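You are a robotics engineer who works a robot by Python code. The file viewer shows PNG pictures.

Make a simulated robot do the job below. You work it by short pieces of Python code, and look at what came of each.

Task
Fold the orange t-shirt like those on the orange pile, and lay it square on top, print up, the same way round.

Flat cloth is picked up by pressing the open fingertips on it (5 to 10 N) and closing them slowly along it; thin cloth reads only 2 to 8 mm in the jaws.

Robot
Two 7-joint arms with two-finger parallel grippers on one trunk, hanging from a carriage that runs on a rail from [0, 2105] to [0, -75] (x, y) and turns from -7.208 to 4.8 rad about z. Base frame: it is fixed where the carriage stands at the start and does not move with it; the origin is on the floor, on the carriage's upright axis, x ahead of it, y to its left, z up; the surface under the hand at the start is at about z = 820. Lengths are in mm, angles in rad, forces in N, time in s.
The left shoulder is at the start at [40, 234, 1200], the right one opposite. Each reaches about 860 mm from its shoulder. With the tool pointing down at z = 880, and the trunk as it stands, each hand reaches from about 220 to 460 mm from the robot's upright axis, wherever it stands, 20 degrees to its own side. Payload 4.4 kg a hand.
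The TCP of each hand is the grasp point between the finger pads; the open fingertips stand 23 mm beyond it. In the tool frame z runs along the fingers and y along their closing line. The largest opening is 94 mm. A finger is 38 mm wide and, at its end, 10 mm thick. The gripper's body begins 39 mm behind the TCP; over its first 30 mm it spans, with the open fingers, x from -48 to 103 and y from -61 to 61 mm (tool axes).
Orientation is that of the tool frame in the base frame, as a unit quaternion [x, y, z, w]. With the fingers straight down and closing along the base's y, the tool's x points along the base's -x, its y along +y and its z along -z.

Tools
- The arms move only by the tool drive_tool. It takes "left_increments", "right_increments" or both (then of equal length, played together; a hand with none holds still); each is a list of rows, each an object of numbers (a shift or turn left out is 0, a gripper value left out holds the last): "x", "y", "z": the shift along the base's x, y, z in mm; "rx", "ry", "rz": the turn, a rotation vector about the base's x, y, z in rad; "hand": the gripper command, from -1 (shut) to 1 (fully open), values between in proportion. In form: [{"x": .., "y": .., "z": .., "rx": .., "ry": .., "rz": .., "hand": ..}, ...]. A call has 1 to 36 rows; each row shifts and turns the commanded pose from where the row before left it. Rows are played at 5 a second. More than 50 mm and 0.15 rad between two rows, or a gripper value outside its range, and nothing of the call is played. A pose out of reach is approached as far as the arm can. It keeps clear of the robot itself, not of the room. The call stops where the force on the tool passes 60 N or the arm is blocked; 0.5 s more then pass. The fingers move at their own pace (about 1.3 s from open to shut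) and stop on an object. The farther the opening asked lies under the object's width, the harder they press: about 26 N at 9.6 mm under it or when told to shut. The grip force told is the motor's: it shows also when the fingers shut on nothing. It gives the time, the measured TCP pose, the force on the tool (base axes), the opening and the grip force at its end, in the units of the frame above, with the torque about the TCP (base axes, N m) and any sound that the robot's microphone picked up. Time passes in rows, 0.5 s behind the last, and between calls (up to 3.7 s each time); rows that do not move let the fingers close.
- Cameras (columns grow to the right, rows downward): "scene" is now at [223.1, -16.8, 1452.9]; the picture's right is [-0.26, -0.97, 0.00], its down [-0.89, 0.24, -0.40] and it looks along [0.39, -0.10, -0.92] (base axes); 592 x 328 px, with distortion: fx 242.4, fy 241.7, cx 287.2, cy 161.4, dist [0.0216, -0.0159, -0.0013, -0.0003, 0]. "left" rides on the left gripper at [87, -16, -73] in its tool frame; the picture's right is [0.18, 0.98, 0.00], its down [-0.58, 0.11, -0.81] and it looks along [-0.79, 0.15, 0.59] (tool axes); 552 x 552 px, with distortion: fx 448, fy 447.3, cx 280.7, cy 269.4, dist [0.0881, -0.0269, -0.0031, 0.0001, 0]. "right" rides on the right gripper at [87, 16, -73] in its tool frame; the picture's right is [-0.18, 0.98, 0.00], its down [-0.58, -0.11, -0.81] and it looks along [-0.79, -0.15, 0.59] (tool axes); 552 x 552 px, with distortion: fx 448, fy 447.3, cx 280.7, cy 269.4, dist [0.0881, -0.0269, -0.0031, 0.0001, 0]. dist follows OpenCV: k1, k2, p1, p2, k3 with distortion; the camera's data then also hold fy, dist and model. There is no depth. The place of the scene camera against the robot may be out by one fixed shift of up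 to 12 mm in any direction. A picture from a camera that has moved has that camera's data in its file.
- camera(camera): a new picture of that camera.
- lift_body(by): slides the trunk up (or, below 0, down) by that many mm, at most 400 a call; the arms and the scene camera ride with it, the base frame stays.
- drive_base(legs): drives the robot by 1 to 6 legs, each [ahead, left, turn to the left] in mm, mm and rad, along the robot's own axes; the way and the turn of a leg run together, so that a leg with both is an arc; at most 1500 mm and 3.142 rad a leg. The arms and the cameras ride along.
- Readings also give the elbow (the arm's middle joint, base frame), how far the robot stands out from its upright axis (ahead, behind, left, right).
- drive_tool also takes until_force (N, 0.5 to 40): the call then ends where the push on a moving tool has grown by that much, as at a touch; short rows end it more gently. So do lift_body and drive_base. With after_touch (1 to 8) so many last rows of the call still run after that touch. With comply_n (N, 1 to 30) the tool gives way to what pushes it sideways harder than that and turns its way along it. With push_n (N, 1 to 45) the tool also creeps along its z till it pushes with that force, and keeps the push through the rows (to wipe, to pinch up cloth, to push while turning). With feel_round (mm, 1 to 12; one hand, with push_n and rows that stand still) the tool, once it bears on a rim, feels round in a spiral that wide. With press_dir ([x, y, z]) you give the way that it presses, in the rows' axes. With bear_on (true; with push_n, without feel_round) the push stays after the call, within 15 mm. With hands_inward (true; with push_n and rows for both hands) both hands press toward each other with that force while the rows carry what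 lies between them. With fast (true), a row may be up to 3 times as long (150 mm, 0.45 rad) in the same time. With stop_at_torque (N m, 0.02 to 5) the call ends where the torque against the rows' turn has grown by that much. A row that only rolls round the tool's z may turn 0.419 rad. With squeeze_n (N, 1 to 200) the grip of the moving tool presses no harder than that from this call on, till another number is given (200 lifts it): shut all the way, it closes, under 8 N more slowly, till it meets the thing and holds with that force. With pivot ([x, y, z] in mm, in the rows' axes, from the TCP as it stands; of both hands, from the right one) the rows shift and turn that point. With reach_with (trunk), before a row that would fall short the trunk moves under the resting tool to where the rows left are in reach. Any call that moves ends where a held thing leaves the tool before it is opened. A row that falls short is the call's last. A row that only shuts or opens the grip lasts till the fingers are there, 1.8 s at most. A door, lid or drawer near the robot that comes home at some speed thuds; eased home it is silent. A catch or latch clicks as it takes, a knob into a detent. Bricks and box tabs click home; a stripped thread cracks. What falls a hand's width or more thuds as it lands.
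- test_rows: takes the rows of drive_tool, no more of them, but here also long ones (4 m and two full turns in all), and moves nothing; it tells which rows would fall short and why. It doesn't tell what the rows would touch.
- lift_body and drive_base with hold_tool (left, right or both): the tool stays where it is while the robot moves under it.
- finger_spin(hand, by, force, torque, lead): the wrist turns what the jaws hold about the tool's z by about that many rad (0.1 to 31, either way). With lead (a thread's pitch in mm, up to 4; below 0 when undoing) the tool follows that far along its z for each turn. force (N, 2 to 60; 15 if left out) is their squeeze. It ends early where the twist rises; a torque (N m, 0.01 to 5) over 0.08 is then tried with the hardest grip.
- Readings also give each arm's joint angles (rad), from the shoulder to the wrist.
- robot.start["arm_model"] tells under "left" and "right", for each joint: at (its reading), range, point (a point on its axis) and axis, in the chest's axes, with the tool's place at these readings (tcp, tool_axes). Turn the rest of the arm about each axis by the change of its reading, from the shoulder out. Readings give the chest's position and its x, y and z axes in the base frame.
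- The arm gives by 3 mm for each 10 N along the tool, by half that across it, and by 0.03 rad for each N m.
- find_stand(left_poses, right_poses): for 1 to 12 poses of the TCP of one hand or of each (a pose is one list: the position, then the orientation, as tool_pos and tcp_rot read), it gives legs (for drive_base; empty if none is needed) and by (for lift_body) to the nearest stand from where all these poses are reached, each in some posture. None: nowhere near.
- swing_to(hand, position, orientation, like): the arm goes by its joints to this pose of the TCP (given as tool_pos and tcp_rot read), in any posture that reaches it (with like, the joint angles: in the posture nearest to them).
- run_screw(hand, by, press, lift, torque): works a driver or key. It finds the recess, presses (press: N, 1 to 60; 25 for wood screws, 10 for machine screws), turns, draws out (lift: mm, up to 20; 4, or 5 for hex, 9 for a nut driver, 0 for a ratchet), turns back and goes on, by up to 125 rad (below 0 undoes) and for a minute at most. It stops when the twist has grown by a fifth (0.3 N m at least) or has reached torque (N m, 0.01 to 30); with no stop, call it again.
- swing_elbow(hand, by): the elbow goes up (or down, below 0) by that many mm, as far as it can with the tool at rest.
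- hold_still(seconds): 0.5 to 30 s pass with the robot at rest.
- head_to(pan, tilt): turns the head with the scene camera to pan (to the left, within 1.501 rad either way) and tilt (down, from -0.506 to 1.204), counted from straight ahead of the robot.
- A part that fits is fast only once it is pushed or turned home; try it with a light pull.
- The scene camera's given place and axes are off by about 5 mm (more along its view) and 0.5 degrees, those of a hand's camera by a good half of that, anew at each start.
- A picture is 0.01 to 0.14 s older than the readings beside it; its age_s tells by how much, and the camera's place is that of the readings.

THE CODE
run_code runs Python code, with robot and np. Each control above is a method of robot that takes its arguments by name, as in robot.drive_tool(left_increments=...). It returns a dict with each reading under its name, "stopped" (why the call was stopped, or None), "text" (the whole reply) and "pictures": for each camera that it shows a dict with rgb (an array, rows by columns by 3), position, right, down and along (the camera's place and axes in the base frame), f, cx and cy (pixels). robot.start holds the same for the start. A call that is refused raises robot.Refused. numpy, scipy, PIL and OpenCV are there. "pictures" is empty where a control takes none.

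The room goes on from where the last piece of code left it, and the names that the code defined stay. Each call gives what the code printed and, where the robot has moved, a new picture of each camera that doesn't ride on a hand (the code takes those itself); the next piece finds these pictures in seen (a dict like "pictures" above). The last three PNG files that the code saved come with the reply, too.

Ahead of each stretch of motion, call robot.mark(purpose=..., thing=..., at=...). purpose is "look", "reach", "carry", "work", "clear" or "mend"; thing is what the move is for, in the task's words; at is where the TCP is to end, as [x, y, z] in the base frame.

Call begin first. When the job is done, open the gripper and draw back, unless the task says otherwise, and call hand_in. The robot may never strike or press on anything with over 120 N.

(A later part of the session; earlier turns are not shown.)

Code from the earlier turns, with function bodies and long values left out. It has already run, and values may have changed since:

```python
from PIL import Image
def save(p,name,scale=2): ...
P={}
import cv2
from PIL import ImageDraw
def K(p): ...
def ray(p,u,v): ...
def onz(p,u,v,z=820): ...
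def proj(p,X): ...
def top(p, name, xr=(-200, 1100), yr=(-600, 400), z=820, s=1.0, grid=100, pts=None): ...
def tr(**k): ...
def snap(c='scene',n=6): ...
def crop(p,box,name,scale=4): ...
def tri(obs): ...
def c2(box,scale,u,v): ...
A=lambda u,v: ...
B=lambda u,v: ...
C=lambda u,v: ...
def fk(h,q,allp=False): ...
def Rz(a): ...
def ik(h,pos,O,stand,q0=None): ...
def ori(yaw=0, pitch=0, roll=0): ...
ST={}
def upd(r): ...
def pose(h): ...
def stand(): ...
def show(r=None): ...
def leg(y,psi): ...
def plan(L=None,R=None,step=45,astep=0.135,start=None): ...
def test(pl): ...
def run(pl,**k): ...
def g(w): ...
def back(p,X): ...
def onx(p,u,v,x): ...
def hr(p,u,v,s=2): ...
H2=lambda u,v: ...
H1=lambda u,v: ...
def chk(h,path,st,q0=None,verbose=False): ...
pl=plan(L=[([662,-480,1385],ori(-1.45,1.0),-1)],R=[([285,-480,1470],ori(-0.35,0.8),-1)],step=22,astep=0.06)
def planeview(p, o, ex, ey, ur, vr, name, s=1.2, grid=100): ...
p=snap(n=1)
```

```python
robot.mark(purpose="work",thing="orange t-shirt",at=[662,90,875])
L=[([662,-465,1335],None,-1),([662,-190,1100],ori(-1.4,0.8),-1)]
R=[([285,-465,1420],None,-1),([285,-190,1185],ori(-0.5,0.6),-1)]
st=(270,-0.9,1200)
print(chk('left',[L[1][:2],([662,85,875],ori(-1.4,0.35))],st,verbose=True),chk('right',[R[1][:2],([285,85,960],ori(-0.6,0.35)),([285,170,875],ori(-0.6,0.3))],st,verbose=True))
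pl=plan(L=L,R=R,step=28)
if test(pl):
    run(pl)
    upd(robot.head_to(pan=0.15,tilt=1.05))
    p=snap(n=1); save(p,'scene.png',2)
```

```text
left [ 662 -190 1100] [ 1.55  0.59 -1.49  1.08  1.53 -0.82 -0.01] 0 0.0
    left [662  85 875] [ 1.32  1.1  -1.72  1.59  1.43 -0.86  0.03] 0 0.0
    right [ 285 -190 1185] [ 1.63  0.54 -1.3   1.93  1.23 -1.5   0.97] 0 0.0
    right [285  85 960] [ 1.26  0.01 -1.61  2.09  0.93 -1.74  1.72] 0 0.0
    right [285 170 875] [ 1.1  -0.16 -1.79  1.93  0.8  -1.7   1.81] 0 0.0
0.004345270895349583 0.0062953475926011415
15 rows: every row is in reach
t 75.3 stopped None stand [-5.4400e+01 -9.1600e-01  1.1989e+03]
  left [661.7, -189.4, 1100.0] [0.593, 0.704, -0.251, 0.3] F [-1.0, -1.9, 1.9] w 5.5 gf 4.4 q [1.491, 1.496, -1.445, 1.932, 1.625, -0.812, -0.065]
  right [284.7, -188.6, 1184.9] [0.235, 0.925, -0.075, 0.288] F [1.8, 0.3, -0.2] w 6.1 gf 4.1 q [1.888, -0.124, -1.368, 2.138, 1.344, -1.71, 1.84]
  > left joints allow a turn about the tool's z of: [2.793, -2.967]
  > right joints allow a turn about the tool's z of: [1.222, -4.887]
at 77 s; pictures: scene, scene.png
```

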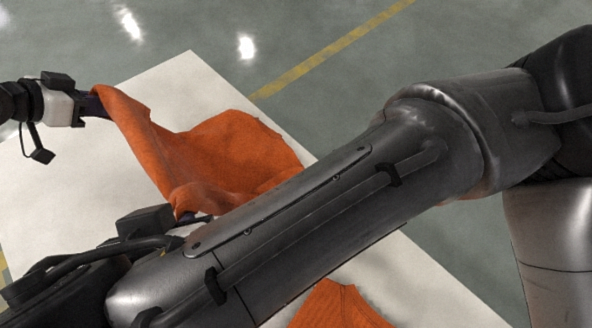

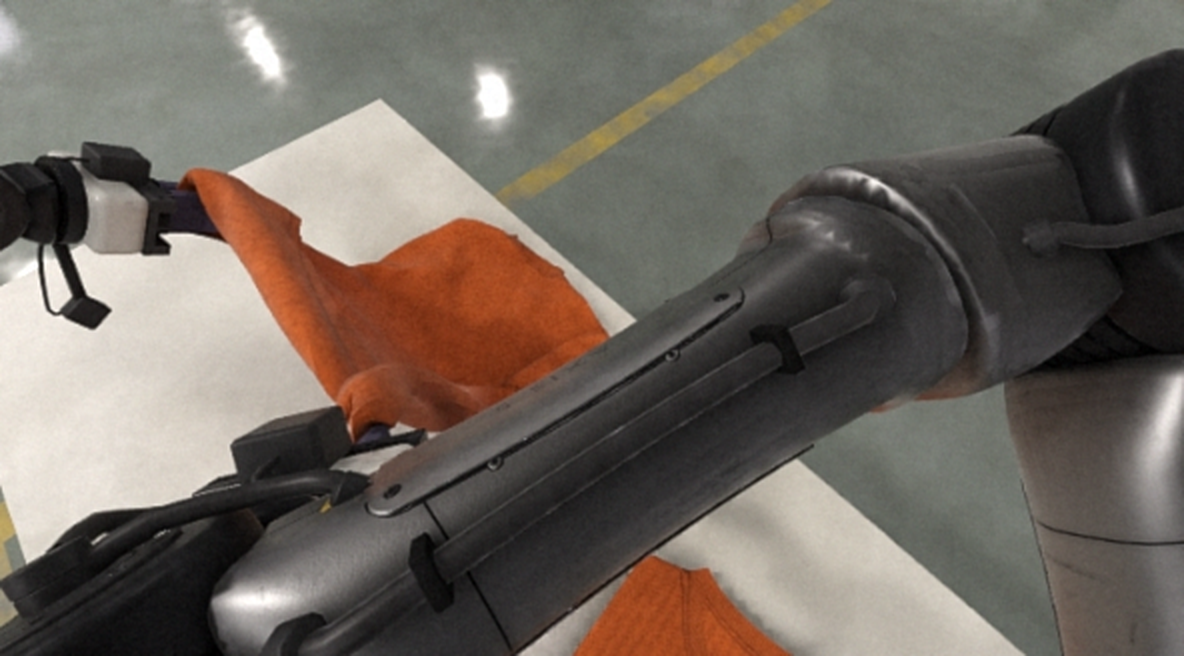

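```python
upd(robot.drive_base(legs=[leg(265,-0.916)],hold_tool='both')); show()
L=[([662,70,880],ori(-1.4,0.4),-1),([662,80,872],ori(-1.4,0.35),-1)]
R=[([285,70,965],ori(-0.6,0.4),-1),([283,160,875],ori(-0.6,0.3),-1)]
pl=plan(L=L,R=R,step=28)
if test(pl):
    run(pl)
    p=snap(n=1); save(p,'scene.png',2)
```

```text
t 83.8 stopped None stand [ 2.6350e+02 -9.2500e-01  1.1989e+03]
  left [657.6, -196.5, 1100.0] [0.596, 0.702, -0.252, 0.298] F [-1.0, -2.1, -0.1] w 5.5 gf 4.6 q [1.564, 0.635, -1.511, 1.138, 1.522, -0.815, 0.026]
  right [280.6, -192.8, 1184.1] [0.239, 0.925, -0.076, 0.287] F [2.4, 1.0, -0.5] w 6.1 gf 4.0 q [1.728, 0.536, -1.417, 1.932, 1.274, -1.412, 1.004]
18 rows: every row is in reach
t 88.6 stopped None stand [ 2.6320e+02 -9.2500e-01  1.1987e+03]
  left [661.5, 80.0, 872.8] [0.634, 0.753, -0.114, 0.134] F [-0.6, -0.5, 1.5] w 5.5 gf 4.8 q [1.316, 1.145, -1.723, 1.616, 1.429, -0.841, 0.035]
  right [282.8, 160.2, 875.1] [0.294, 0.944, -0.045, 0.144] F [0.8, -0.3, 0.8] w 6.1 gf 4.3 q [1.223, -0.206, -1.871, 1.936, 0.885, -1.588, 1.895]
  > left joints allow a turn about the tool's z of: [2.967, -2.967]
  > right joints allow a turn about the tool's z of: [1.745, -5.061]
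at 89 s; pictures: scene, scene.png
```

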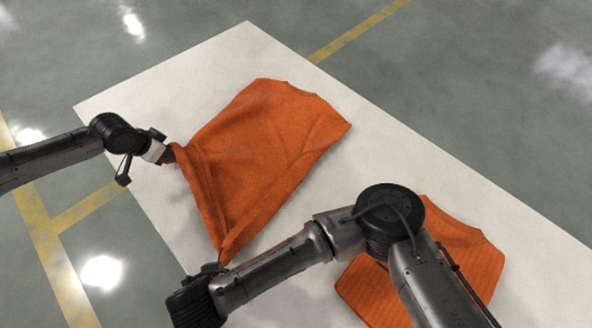

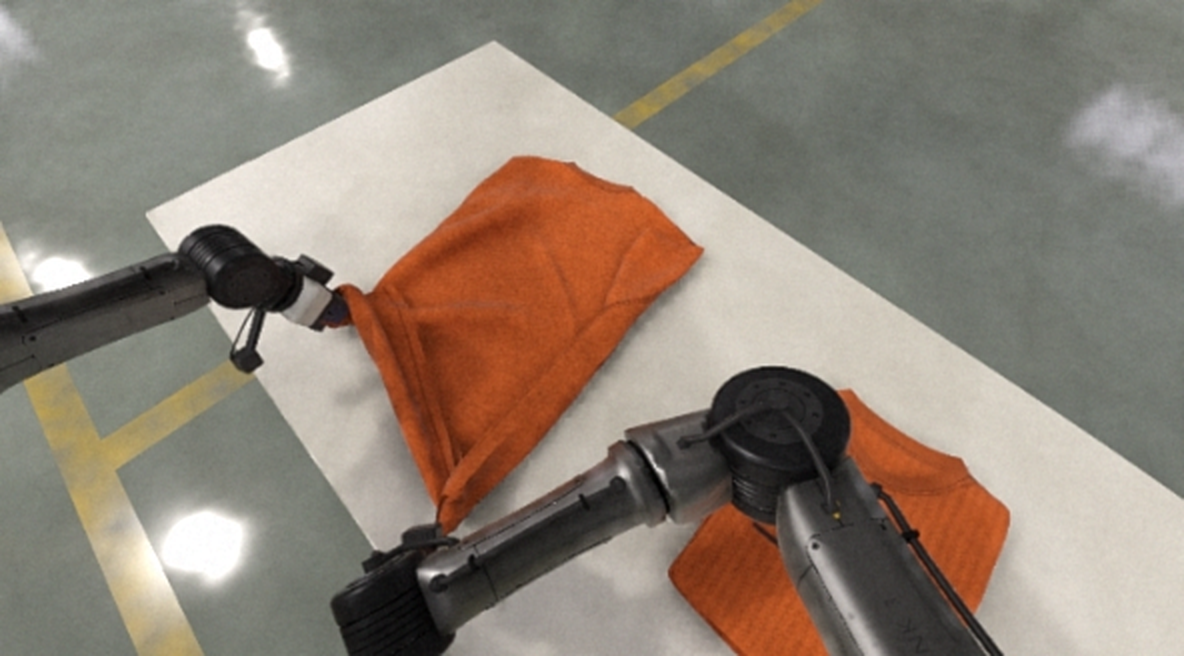

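```python
p=snap(n=5); P['f1']=p
def enh(name,gam=1.0,k=1.6):
    im=np.asarray(Image.open(name).convert('RGB')).astype(np.float32)
    b=cv2.GaussianBlur(im,(0,0),14); im=np.clip(im+k*(im-b),0,255); Image.fromarray(im.astype(np.uint8)).save(name)
top(p,'top.png',xr=(150,850),yr=(-560,240),z=828,s=1.4); enh('top.png',k=1.0)
a=snap('left',2); b=snap('right',2)
Image.fromarray(np.hstack([a['rgb'][::-1,::-1],b['rgb'][::-1,::-1]])).save('hands.png')
```

```text
at 89 s; pictures: top.png, hands.png
```

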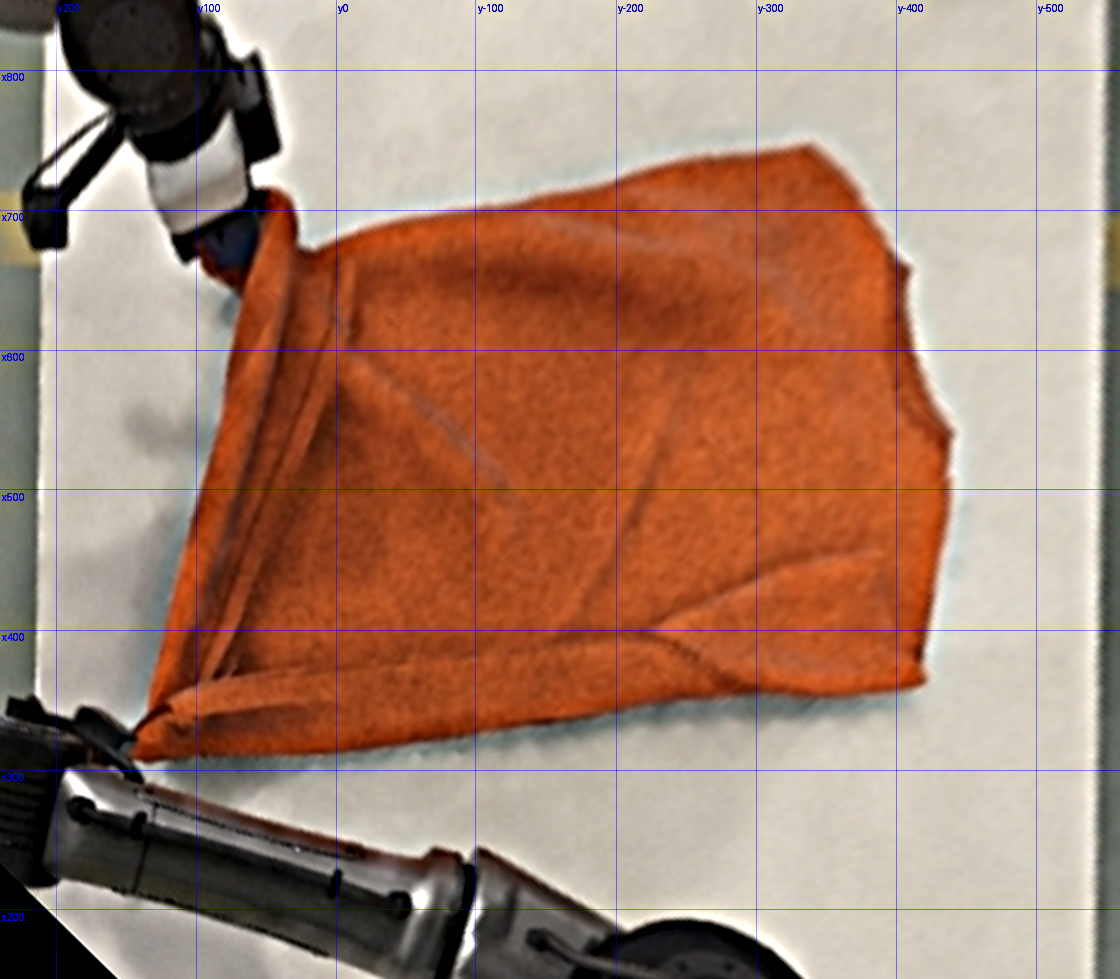

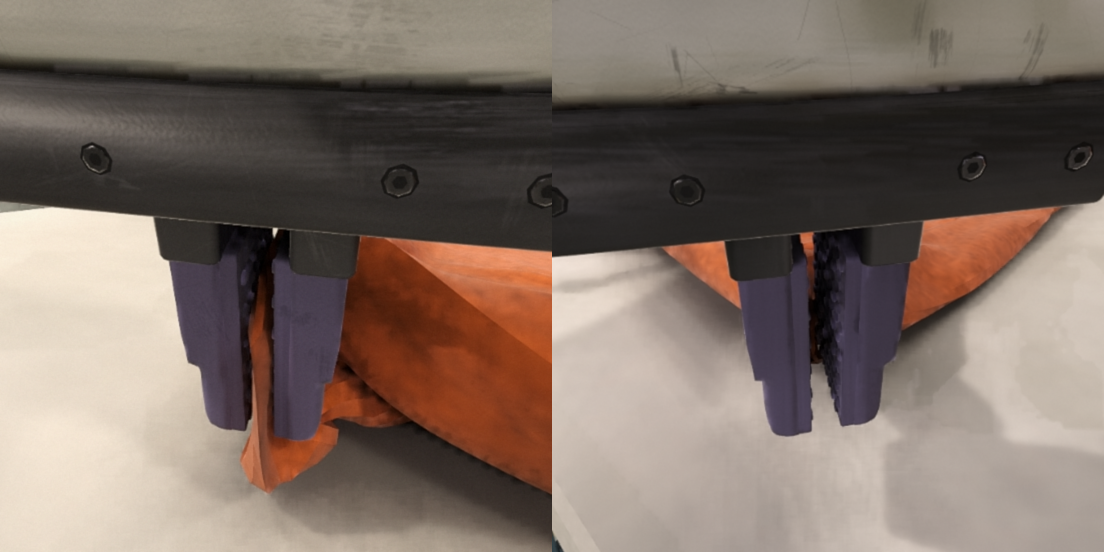

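```python
robot.mark(purpose="clear",thing="orange t-shirt",at=[640,260,1050])
run(plan(L=[([662,82,866],None,g(45),3),([668,125,890],None,g(60),2),([650,260,1060],ori(-1.0,0.1),g(70))],
         R=[([283,162,866],None,g(45),3),([262,190,890],None,g(60),2),([200,30,1100],ori(-0.9,0.1),g(70))][:2]+[([230,150,1080],ori(-0.8,0.1),g(70))],step=40))
p=snap(n=5); P['f2']=p
top(p,'top.png',xr=(150,850),yr=(-560,240),z=828,s=1.4); enh('top.png',k=1.0)
```

```text
t 91.6 stopped None stand [ 2.6310e+02 -9.2500e-01  1.1984e+03]
  left [650.2, 259.9, 1059.2] [0.48, 0.876, -0.024, 0.044] F [-1.5, -1.1, 0.1] w 70.3 gf 0.0 q [1.588, 1.59, -1.524, 1.967, 1.566, -1.536, 0.3]
  right [230.2, 148.7, 1079.9] [0.387, 0.921, -0.018, 0.045] F [0.4, 0.5, 1.8] w 69.9 gf 0.0 q [1.63, -0.14, -1.47, 2.149, 1.588, -1.669, 2.159]
  > left joints allow a turn about the tool's z of: [3.316, -2.618]
  > right joints allow a turn about the tool's z of: [0.873, -5.061]
at 92 s; pictures: scene, top.png
```

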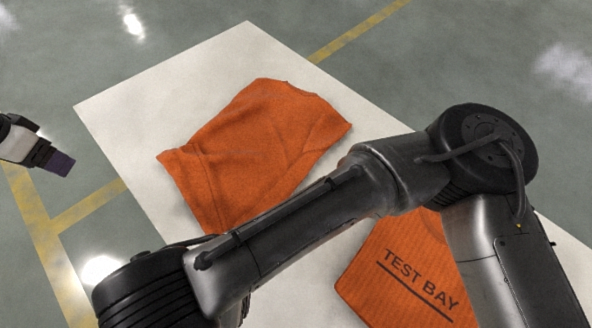

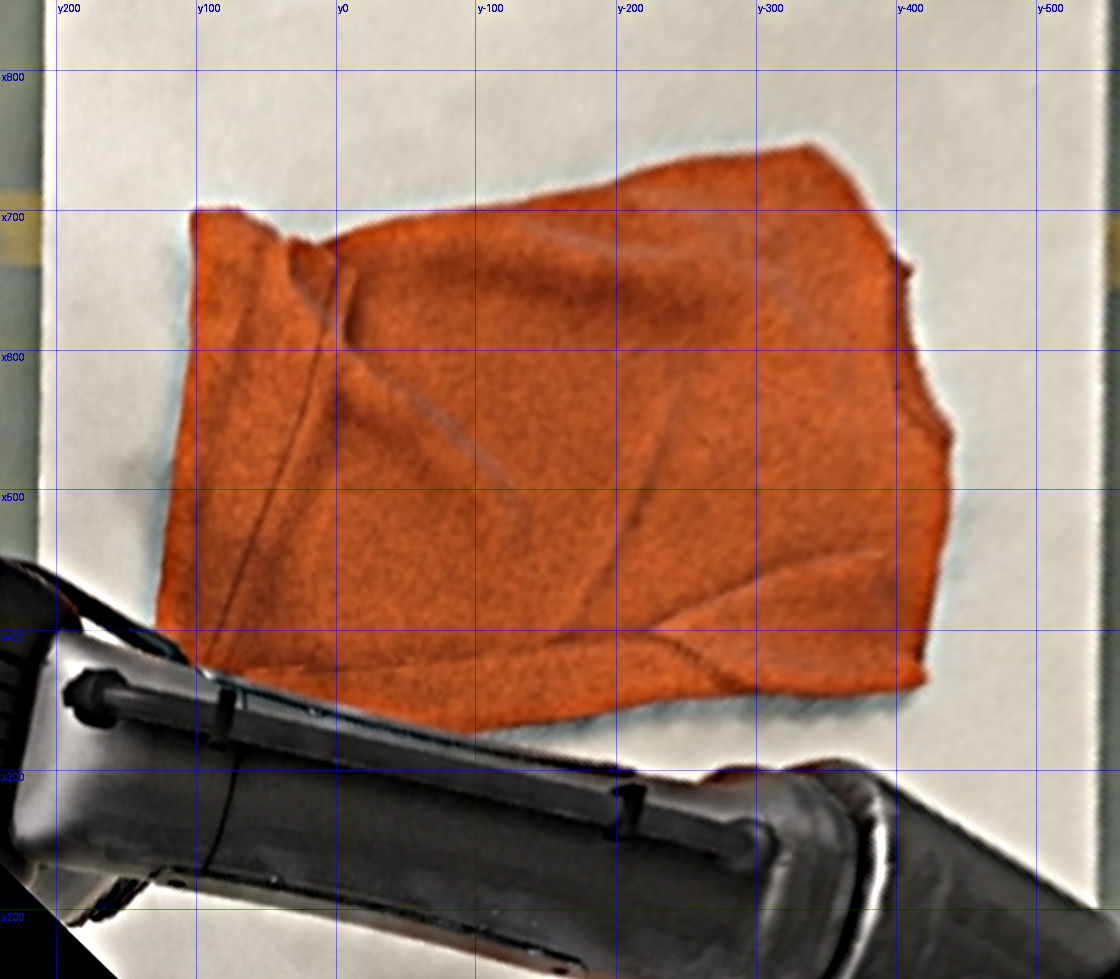

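```python
robot.mark(purpose="reach",thing="hem corners of the orange t-shirt",at=[655,-10,843])
upd(robot.drive_base(legs=[leg(-50,0.33)])); show()
pl=plan(R=[([540,-250,1090],ori(1.0,0),g(60))],L=[([200,330,1060],ori(0.1,0),g(60))])
if test(pl): run(pl)
upd(robot.head_to(pan=-0.2,tilt=1.15))
p=snap(n=6); P['f3']=p
top(p,'top.png',xr=(250,780),yr=(-200,240),z=828,s=2.2,grid=50); enh('top.png',k=1.0)
```

```text
t 95.3 stopped None stand [-4.1700e+01  3.2400e-01  1.1984e+03]
  left [208.5, 574.5, 1059.8] [-0.124, 0.991, 0.007, 0.049] F [0.1, 0.4, 1.4] w 70.3 gf 0.1 q [1.588, 1.588, -1.524, 1.965, 1.566, -1.538, 0.3]
  right [180.8, 140.7, 1079.8] [-0.225, 0.973, 0.012, 0.047] F [-0.1, 0.5, -0.7] w 69.9 gf 0.0 q [1.63, -0.14, -1.47, 2.15, 1.588, -1.669, 2.159]
  > cut short: leg 1
12 rows: left hand would fall short: row 12 (row 12: joint 4 at its end (1 is at the shoulder); short by 11.0 mm and 0.0 rad; the last pose is in reach with the trunk moved by -50.0 mm; with reach_with the robot looks for a place from which the rows are in reach)
at 97 s; pictures: scene, top.png
```

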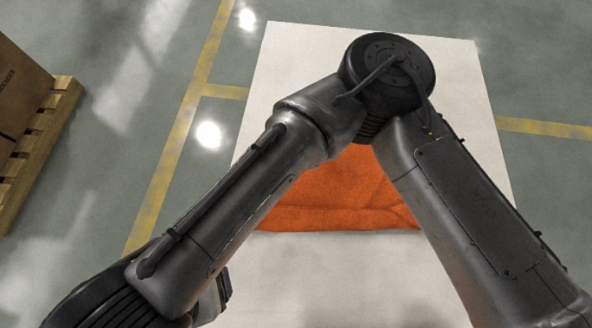

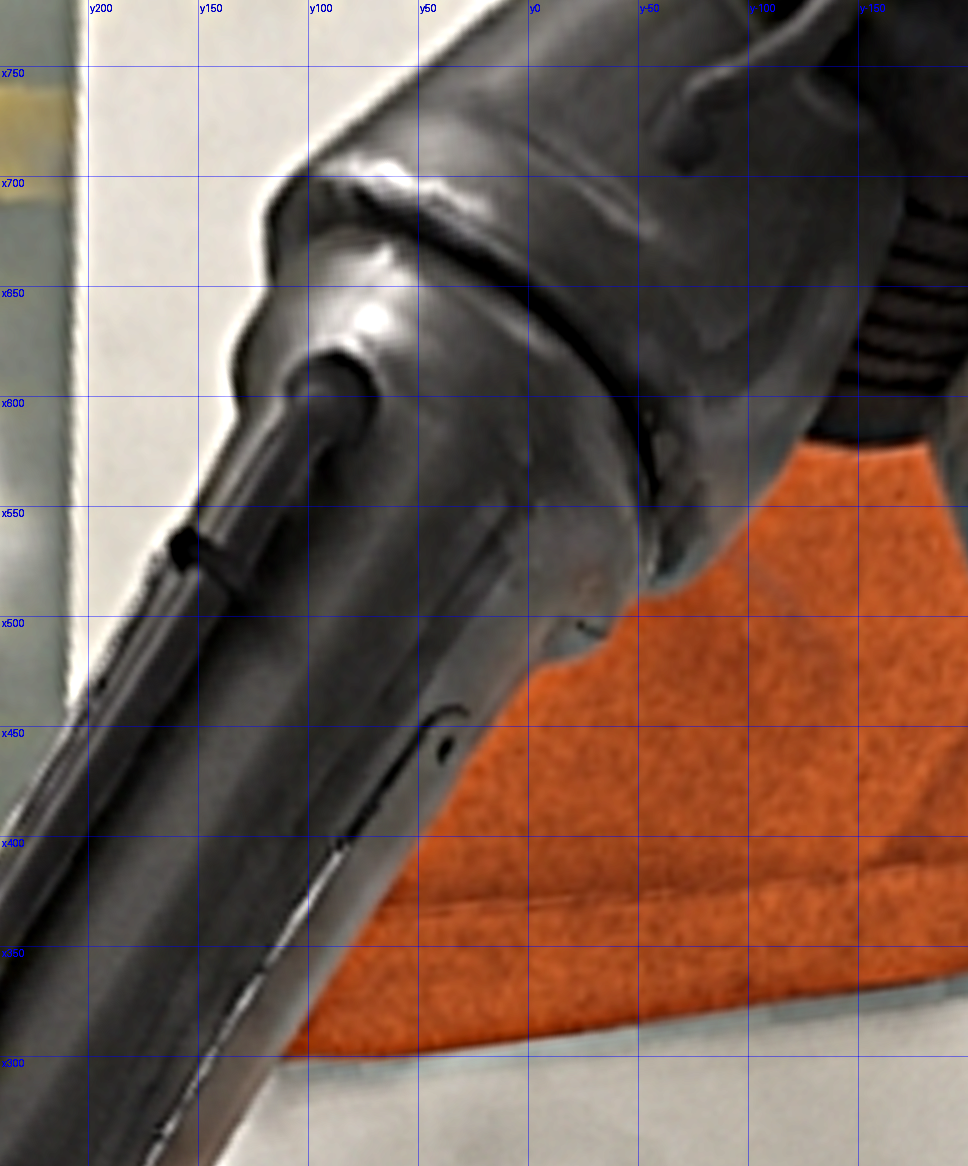

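```python
pl=plan(R=[([450,-120,1060],ori(1.0,0),g(70)),([620,-130,980],ori(1.5,-0.1),g(70))],L=[([240,400,1020],ori(0.1,0),g(70)),([225,190,960],ori(-0.5,-0.1),g(70))])
if test(pl):
    run(pl)
    p=snap(n=6); P['f3']=p
    top(p,'top.png',xr=(250,780),yr=(-200,240),z=828,s=2,grid=50); enh('top.png',k=1.0)
    a=snap('left',3); b=snap('right',3); P['la']=a;P['ra']=b
    Image.fromarray(a['rgb'][:330][::-1,::-1]).resize((1104,660),Image.BICUBIC).save('left.png')
    Image.fromarray(b['rgb'][:330][::-1,::-1]).resize((1104,660),Image.BICUBIC).save('right.png')
```

```text
14 rows: every row is in reach
t 100.0 stopped None stand [-4.2100e+01  3.2500e-01  1.1982e+03]
  left [224.8, 190.4, 959.9] [0.245, 0.968, 0.013, -0.049] F [-0.5, -0.8, 0.5] w 70.3 gf 0.1 q [1.398, 0.73, -1.696, 2.492, 1.382, -1.59, 0.955]
  right [620.1, -130.3, 979.5] [-0.681, 0.731, -0.033, -0.036] F [0.1, 0.4, 0.4] w 69.9 gf 0.1 q [1.426, 0.803, -1.518, 1.618, 1.435, -1.616, -0.36]
  > left joints allow a turn about the tool's z of: [4.014, -2.094]
  > right joints allow a turn about the tool's z of: [3.316, -2.618]
at 100 s; pictures: scene, top.png, left.png, right.png
```

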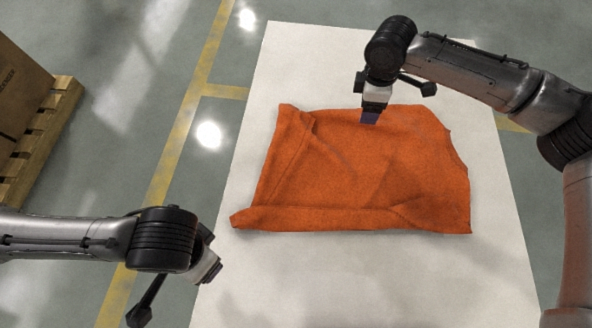

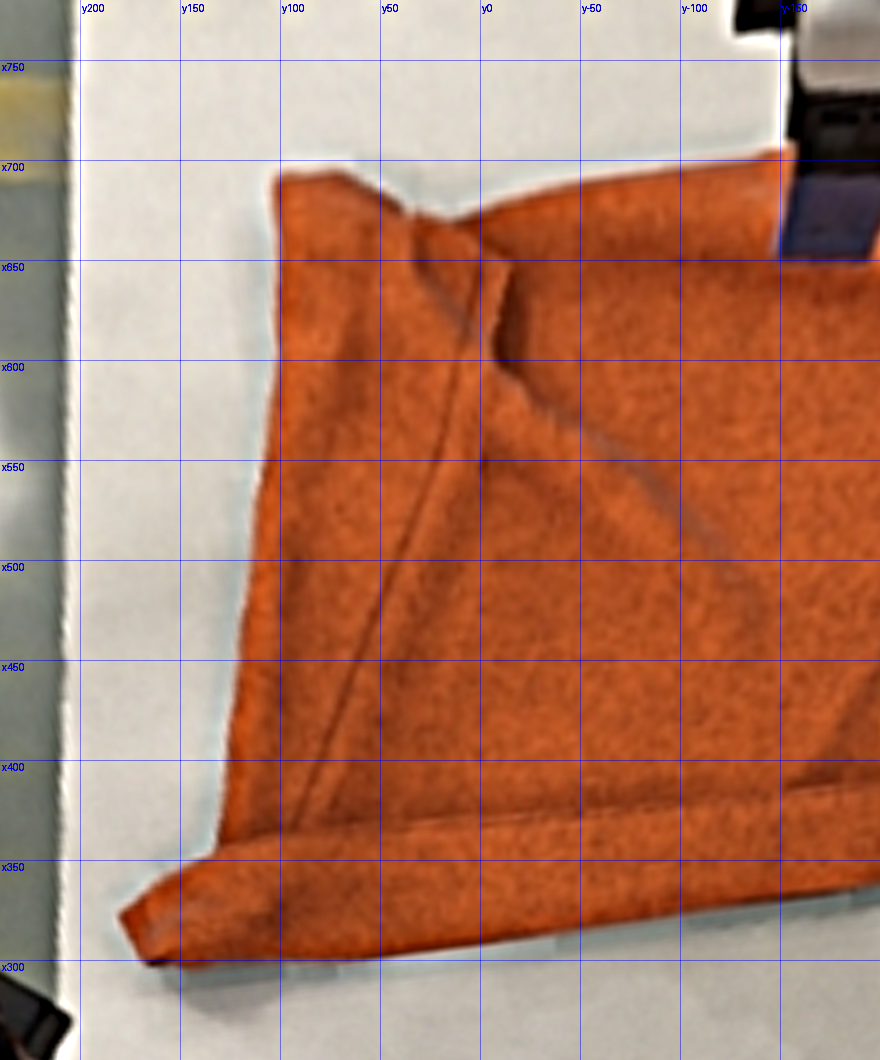

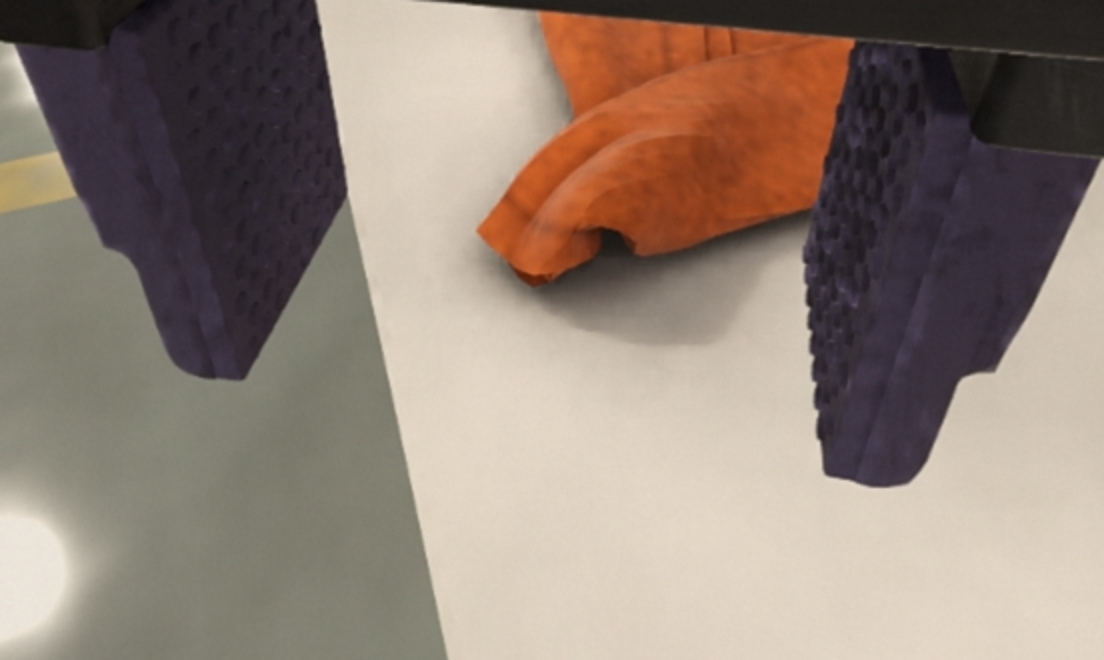

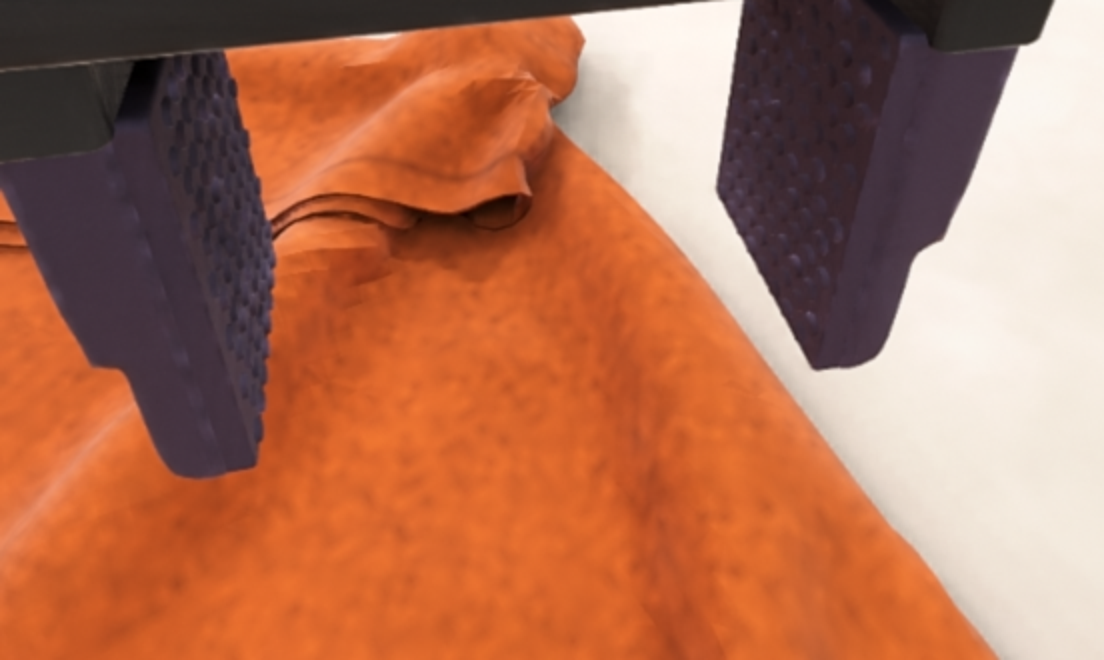

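```python
def hc(p,u,v,s=2,H=330): return (p,551-((u+.5)/s-.5),H-1-((v+.5)/s-.5))
a=P['la'];b=P['ra'];p=P['f3']
def hcrop(p,box,name,s=5,gam=1.0):
    im=Image.fromarray(p['rgb'][::-1,::-1]).crop(box); im=im.resize((im.width*s,im.height*s),Image.BICUBIC); im.save(name)
hcrop(a,(215,225,425,390),'left.png'); hcrop(b,(110,220,320,370),'right.png')
crop(p,(220,90,340,240),'a.png',7)
print(onz(*hc(a,477,232),835).round(),onz(*hc(a,535,287),830).round(),onz(*hc(b,530,195),840).round())
```

```text
[326. 181. 835.] [304. 170. 830.] [651.  -5. 840.]
at 100 s; pictures: left.png, right.png, a.png
```

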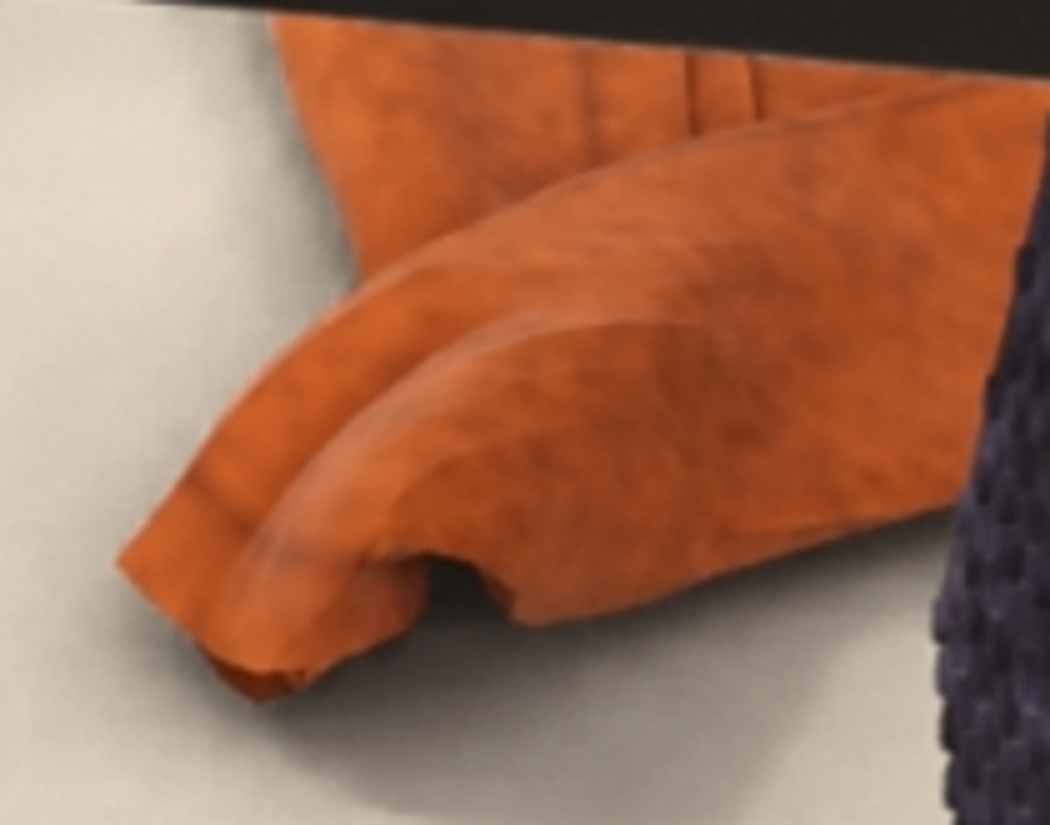

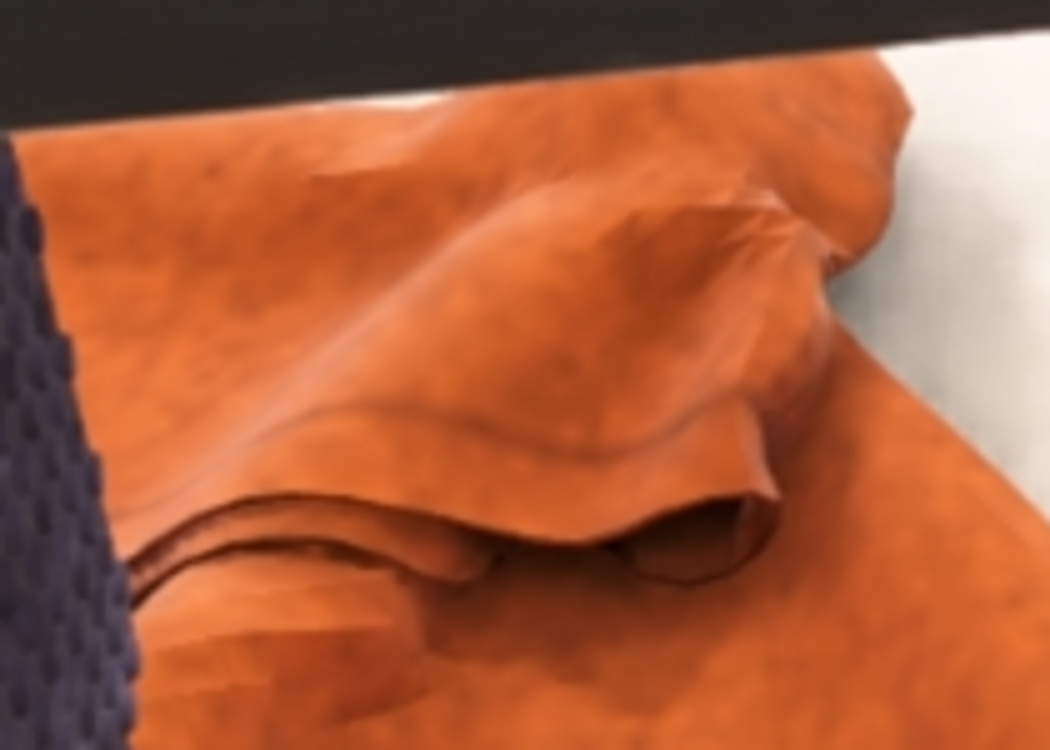

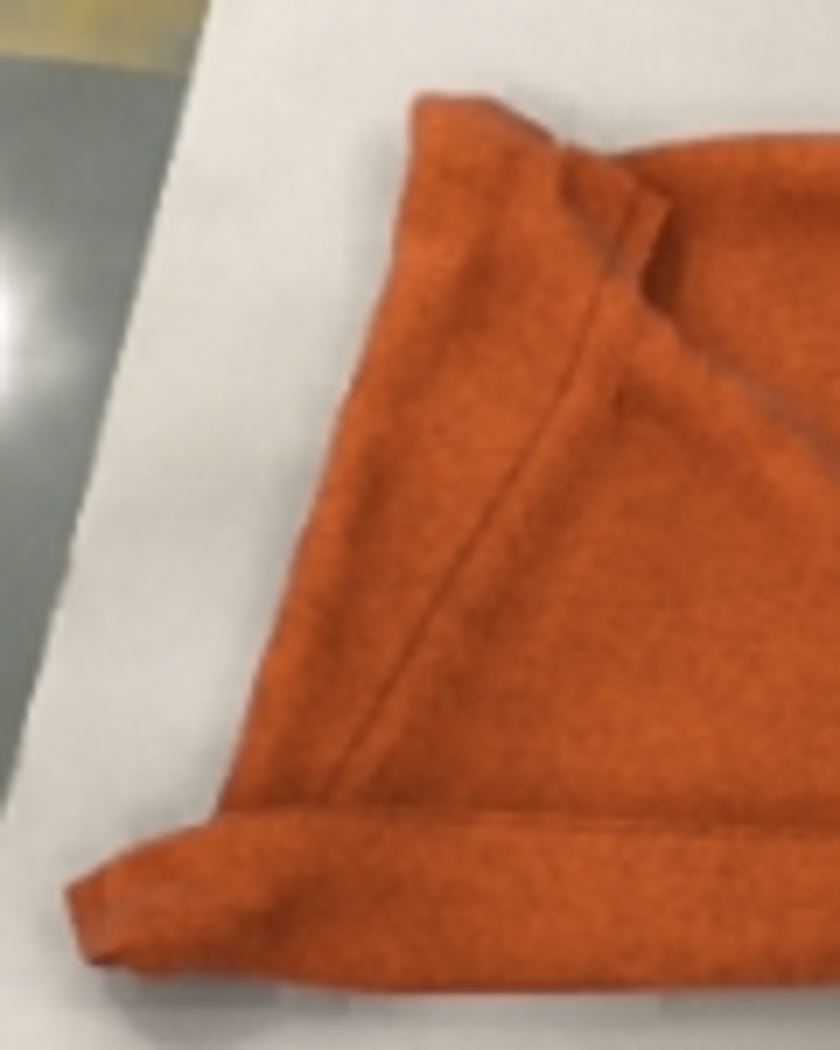

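```python
robot.mark(purpose="reach",thing="hem corners of the orange t-shirt",at=[648,-8,858])
pl=plan(R=[([648,-45,895],ori(1.5,0),g(44))],L=[([300,205,885],ori(-1.1,0),g(52))],step=30)
if test(pl):
    run(pl)
    a=snap('left',3); b=snap('right',3); P['lb']=a;P['rb']=b
    Image.fromarray(a['rgb'][:330][::-1,::-1]).resize((1104,660),Image.BICUBIC).save('left.png')
    Image.fromarray(b['rgb'][:330][::-1,::-1]).resize((1104,660),Image.BICUBIC).save('right.png')
```

```text
5 rows: every row is in reach
t 101.5 stopped None stand [-4.1900e+01  3.2500e-01  1.1989e+03]
  left [299.9, 205.5, 884.8] [0.525, 0.851, 0.0, -0.002] F [-0.8, -0.1, 0.1] w 52.5 gf 0.1 q [1.326, 0.71, -1.798, 2.218, 1.187, -1.388, 0.134]
  right [647.6, -44.2, 894.8] [-0.68, 0.733, -0.001, -0.002] F [-0.9, 0.2, 0.5] w 44.1 gf 0.0 q [1.307, 0.567, -1.536, 1.323, 1.381, -1.419, -0.403]
  > left joints allow a turn about the tool's z of: [3.316, -2.967]
  > right joints allow a turn about the tool's z of: [3.491, -2.618]
at 101 s; pictures: scene, left.png, right.png
```

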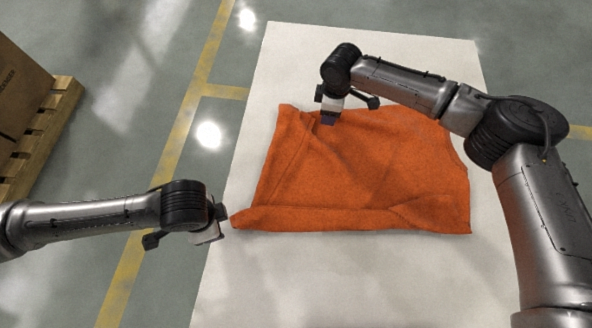

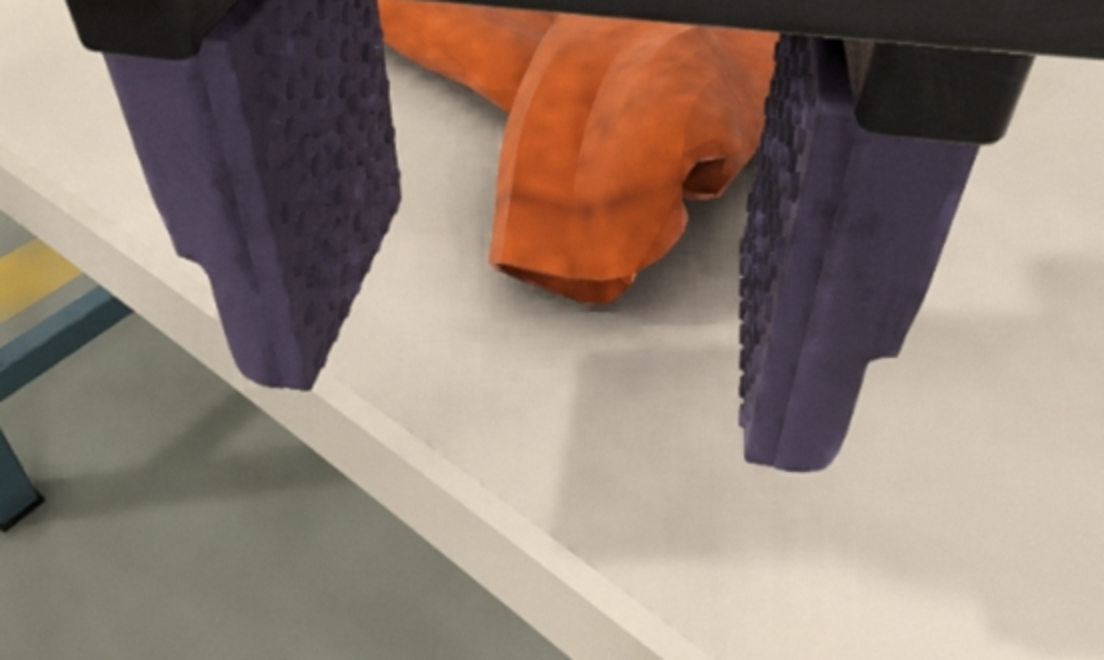

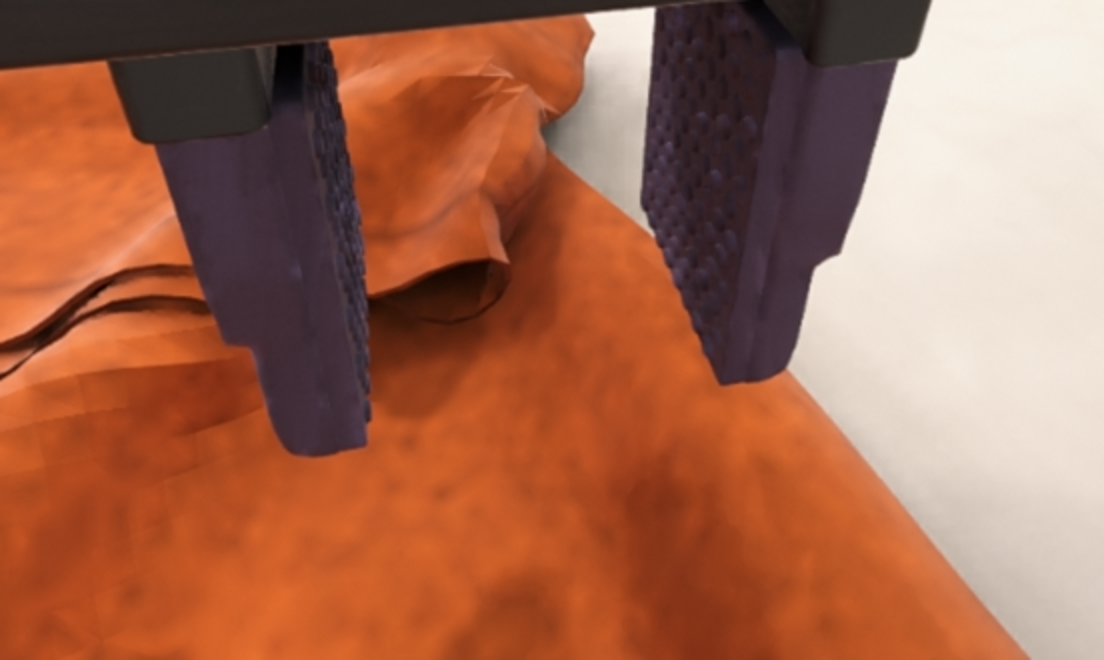

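```python
def hb(p,box,u,v,s=5): return (p,551-(box[0]+(u+.5)/s-.5),551-(box[1]+(v+.5)/s-.5))
S3=lambda u,v:(P['f3'],)+c2((220,90),7,u,v)
np.set_printoptions(precision=1,suppress=True)
RA=lambda u,v:hb(P['ra'],(110,220),u,v); LA=lambda u,v:hb(P['la'],(215,225),u,v)
print('far corner hand-hand',tri([RA(778,498),hc(P['rb'],509,264)]))
print('far corner +scene',tri([RA(778,498),hc(P['rb'],509,264),S3(668,205)]))
print('loop bottom',tri([RA(705,583),hc(P['rb'],452,323)]))
print('peak',tri([RA(775,195),hc(P['rb'],512,73)]))
print('near corner',tri([LA(118,565),hc(P['lb'],491,264)]),tri([LA(118,565),hc(P['lb'],491,264),S3(66,892)]))
print('near low',tri([LA(260,703),hc(P['lb'],597,307)]))
for z in (830,835,840,845): print(z,onz(*hc(P['rb'],509,264),z),onz(*RA(778,498),z),onz(*S3(668,205),z),onz(*hc(P['rb'],452,323),z))
print('tab',onz(*S3(66,892),828),onz(*hc(P['lb'],491,264),828))
```

```text
far corner hand-hand (array([651. ,  -6.3, 840.7]), [array([ 0.1, -0.2]), array([-0.3,  0.5])])
far corner +scene (array([646.9, -11.1, 841.9]), [array([ 4.3, -5.1]), array([ 7.3, -8. ]), array([-0.7, -2.8])])
loop bottom (array([636.4, -27.3, 851. ]), [array([-0. ,  0.1]), array([-0. , -0.2])])
peak (array([664.3,  47.6, 848.8]), [array([-0.2,  0.1]), array([ 0.3, -0.1])])
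near corner (array([332. , 179.9, 827.8]), [array([-0. , -0.1]), array([-0.,  0.])]) (array([325.2, 181.3, 833.1]), [array([-0.1, -3. ]), array([-10.9,  -0.1]), array([-0.6, -2. ])])
near low (array([314.6, 167.1, 815.8]), [array([ 0. , -0.4]), array([0.1, 0.5])])
830 [653.    3.7 830. ] [653.7   3.7 830. ] [645.6 -14.6 830. ] [638.4  -9.  830. ]
835 [652.   -1.1 835. ] [652.5  -0.9 835. ] [642.1 -14.3 835. ] [638.  -13.3 835. ]
840 [651.   -5.9 840. ] [651.3  -5.5 840. ] [638.7 -14.1 840. ] [637.5 -17.7 840. ]
845 [650.  -10.7 845. ] [650.1 -10.1 845. ] [635.2 -13.8 845. ] [637.  -22.1 845. ]
tab [321.3 180.  828. ] [331.8 180.1 828. ]
at 101 s; pictures: none, as the robot has not moved
```

```python
pl=plan(R=[([646,-8,885],ori(1.5,0),g(40)),([646,-8,879],None,None)],L=[([321,174,862],ori(-1.2,0),g(50)),([321,174,843.6],None,None)],step=14)
run(pl)
a=snap('left',2); b=snap('right',3); P['lc']=a;P['rc']=b
Image.fromarray(a['rgb'][:330][::-1,::-1]).resize((1104,660),Image.BICUBIC).save('left.png')
Image.fromarray(b['rgb'][:330][::-1,::-1]).resize((1104,660),Image.BICUBIC).save('right.png')
```

```text
t 103.1 stopped None stand [ -42.2    0.3 1197.6]
  left [321.0, 172.7, 843.4] [0.563, 0.827, 0.0, 0.002] F [-1.3, -0.7, 0.3] w 49.4 gf 0.0 q [1.278, 0.585, -1.841, 2.094, 1.129, -1.332, 0.077]
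  right [646.7, -7.7, 879.5] [-0.684, 0.73, -0.003, 0.001] F [0.3, 0.4, 1.9] w 39.9 gf 0.0 q [1.29, 0.471, -1.536, 1.239, 1.358, -1.401, -0.398]
  > left joints allow a turn about the tool's z of: [3.316, -3.316]
  > right joints allow a turn about the tool's z of: [3.491, -2.618]
at 103 s; pictures: scene, left.png, right.png
```

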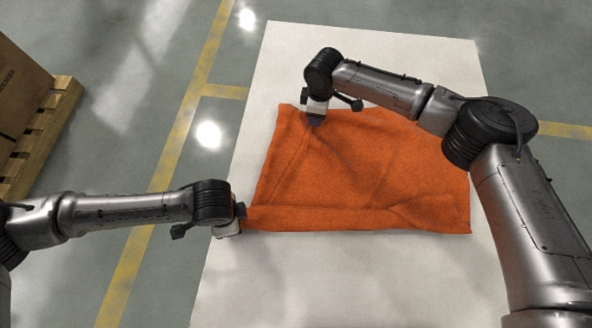

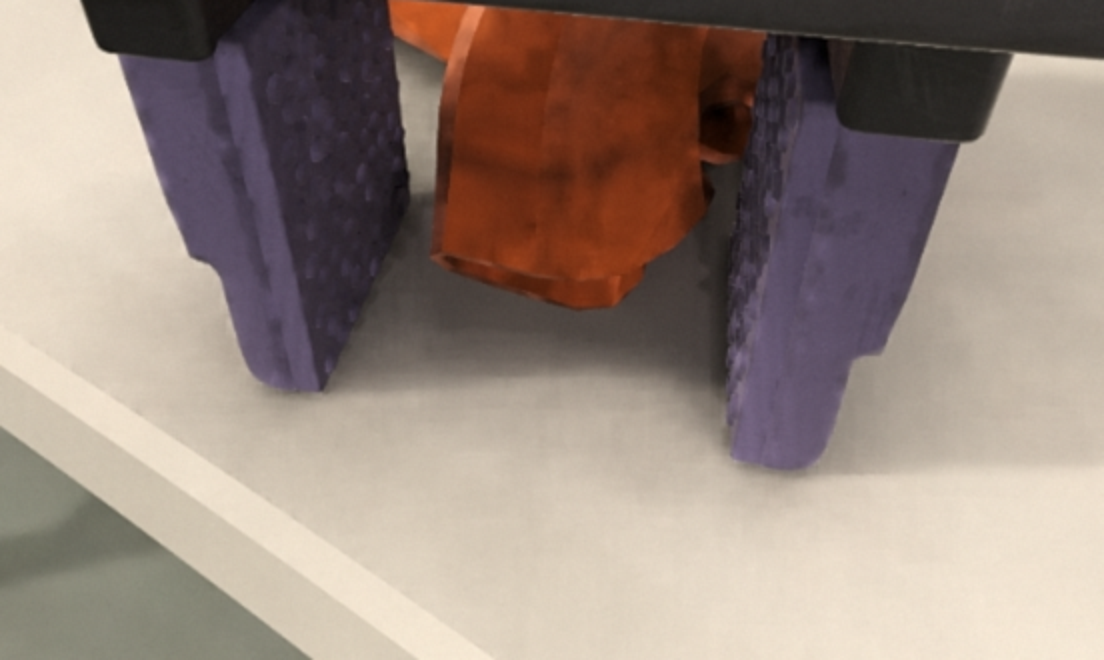

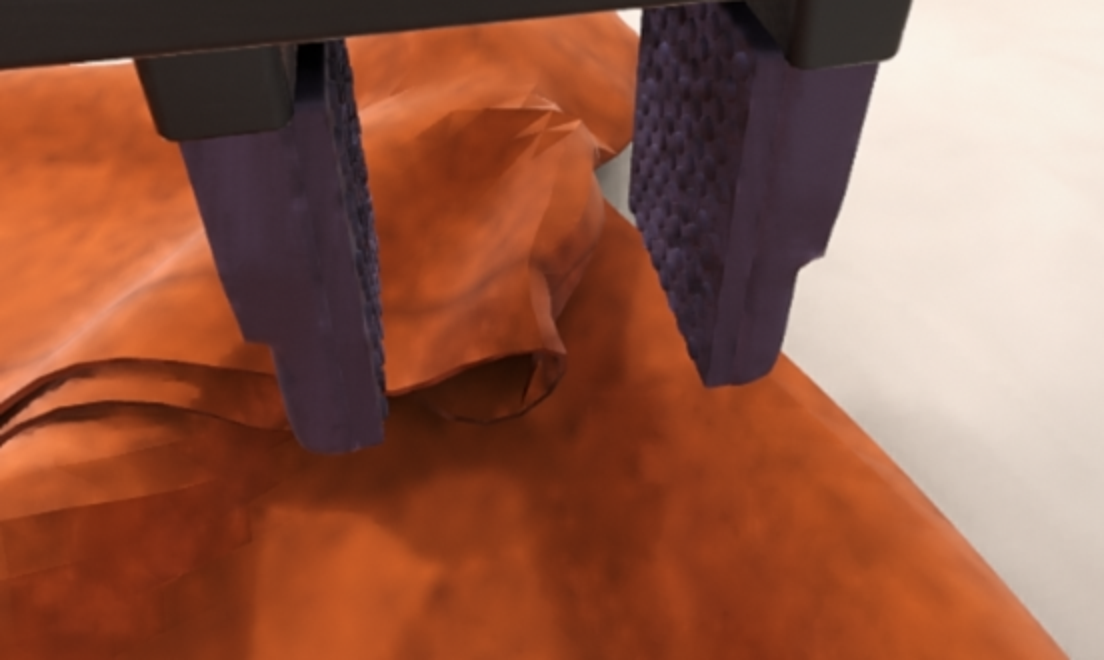

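```python
np.set_printoptions(precision=2,suppress=True)
print('corner',tri([RA(778,498),hc(P['rb'],509,264),hc(P['rc'],567,354)]))
print('loop bottom',tri([RA(705,583),hc(P['rb'],452,323),hc(P['rc'],497,423)]))
print('peak',tri([RA(775,195),hc(P['rb'],512,73),hc(P['rc'],560,106)]))
print('ridge top',tri([RA(310,495),hc(P['rb'],140,266),hc(P['rc'],120,359)]))
print('tab',tri([LA(118,565),hc(P['lb'],491,264),hc(P['lc'],433,258)]),tri([LA(260,703),hc(P['lb'],597,307),hc(P['lc'],585,309)]))
```

```text
corner (array([652.03,  -2.56, 836.78]), [array([0.1, 0. ]), array([-0.8,  0.6]), array([ 0.9, -0.7])])
loop bottom (array([639.97,  -5.4 , 826.17]), [array([1.5, 0.5]), array([-2.7,  1. ]), array([ 0.1, -2.3])])
peak (array([664.03,  46.12, 850.03]), [array([-0.4,  0.1]), array([0.2, 0.3]), array([ 0.4, -0.6])])
ridge top (array([590.54,  -8.37, 859.78]), [array([1.1, 1. ]), array([-7.4,  2.8]), array([ 7.4, -6.5])])
tab (array([333.24, 179.67, 827.16]), [array([0. , 0.8]), array([1.9, 0.7]), array([-3.8, -2.4])]) (array([316.07, 166.48, 814.54]), [array([-0.2,  0.5]), array([2.4, 1. ]), array([-3.8, -2.4])])
at 103 s; pictures: none, as the robot has not moved
```

```python
run(plan(R=[([648,2,866],None,g(38)),([648,2,851.5],None,None)],L=[([322,171,843.6],None,None),None],step=8))
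b=snap('right',1)
Image.fromarray(b['rgb'][:330][::-1,::-1]).resize((1104,660),Image.BICUBIC).save('a.png')
```

```text
t 104.5 stopped None stand [ -42.1     0.33 1197.6 ]
  left [322.3, 171.7, 843.6] [0.563, 0.827, 0.0, 0.002] F [-0.9, 0.5, 0.0] w 49.4 gf 0.0 q [1.278, 0.579, -1.84, 2.091, 1.131, -1.332, 0.079]
  right [647.9, 1.9, 852.1] [-0.684, 0.73, 0.001, 0.004] F [-0.4, 0.1, 1.4] w 37.0 gf 0.2 q [1.25, 0.429, -1.538, 1.169, 1.339, -1.358, -0.422]
  > left joints allow a turn about the tool's z of: [3.316, -3.316]
  > right joints allow a turn about the tool's z of: [3.491, -2.443]
at 104 s; pictures: scene, a.png
```

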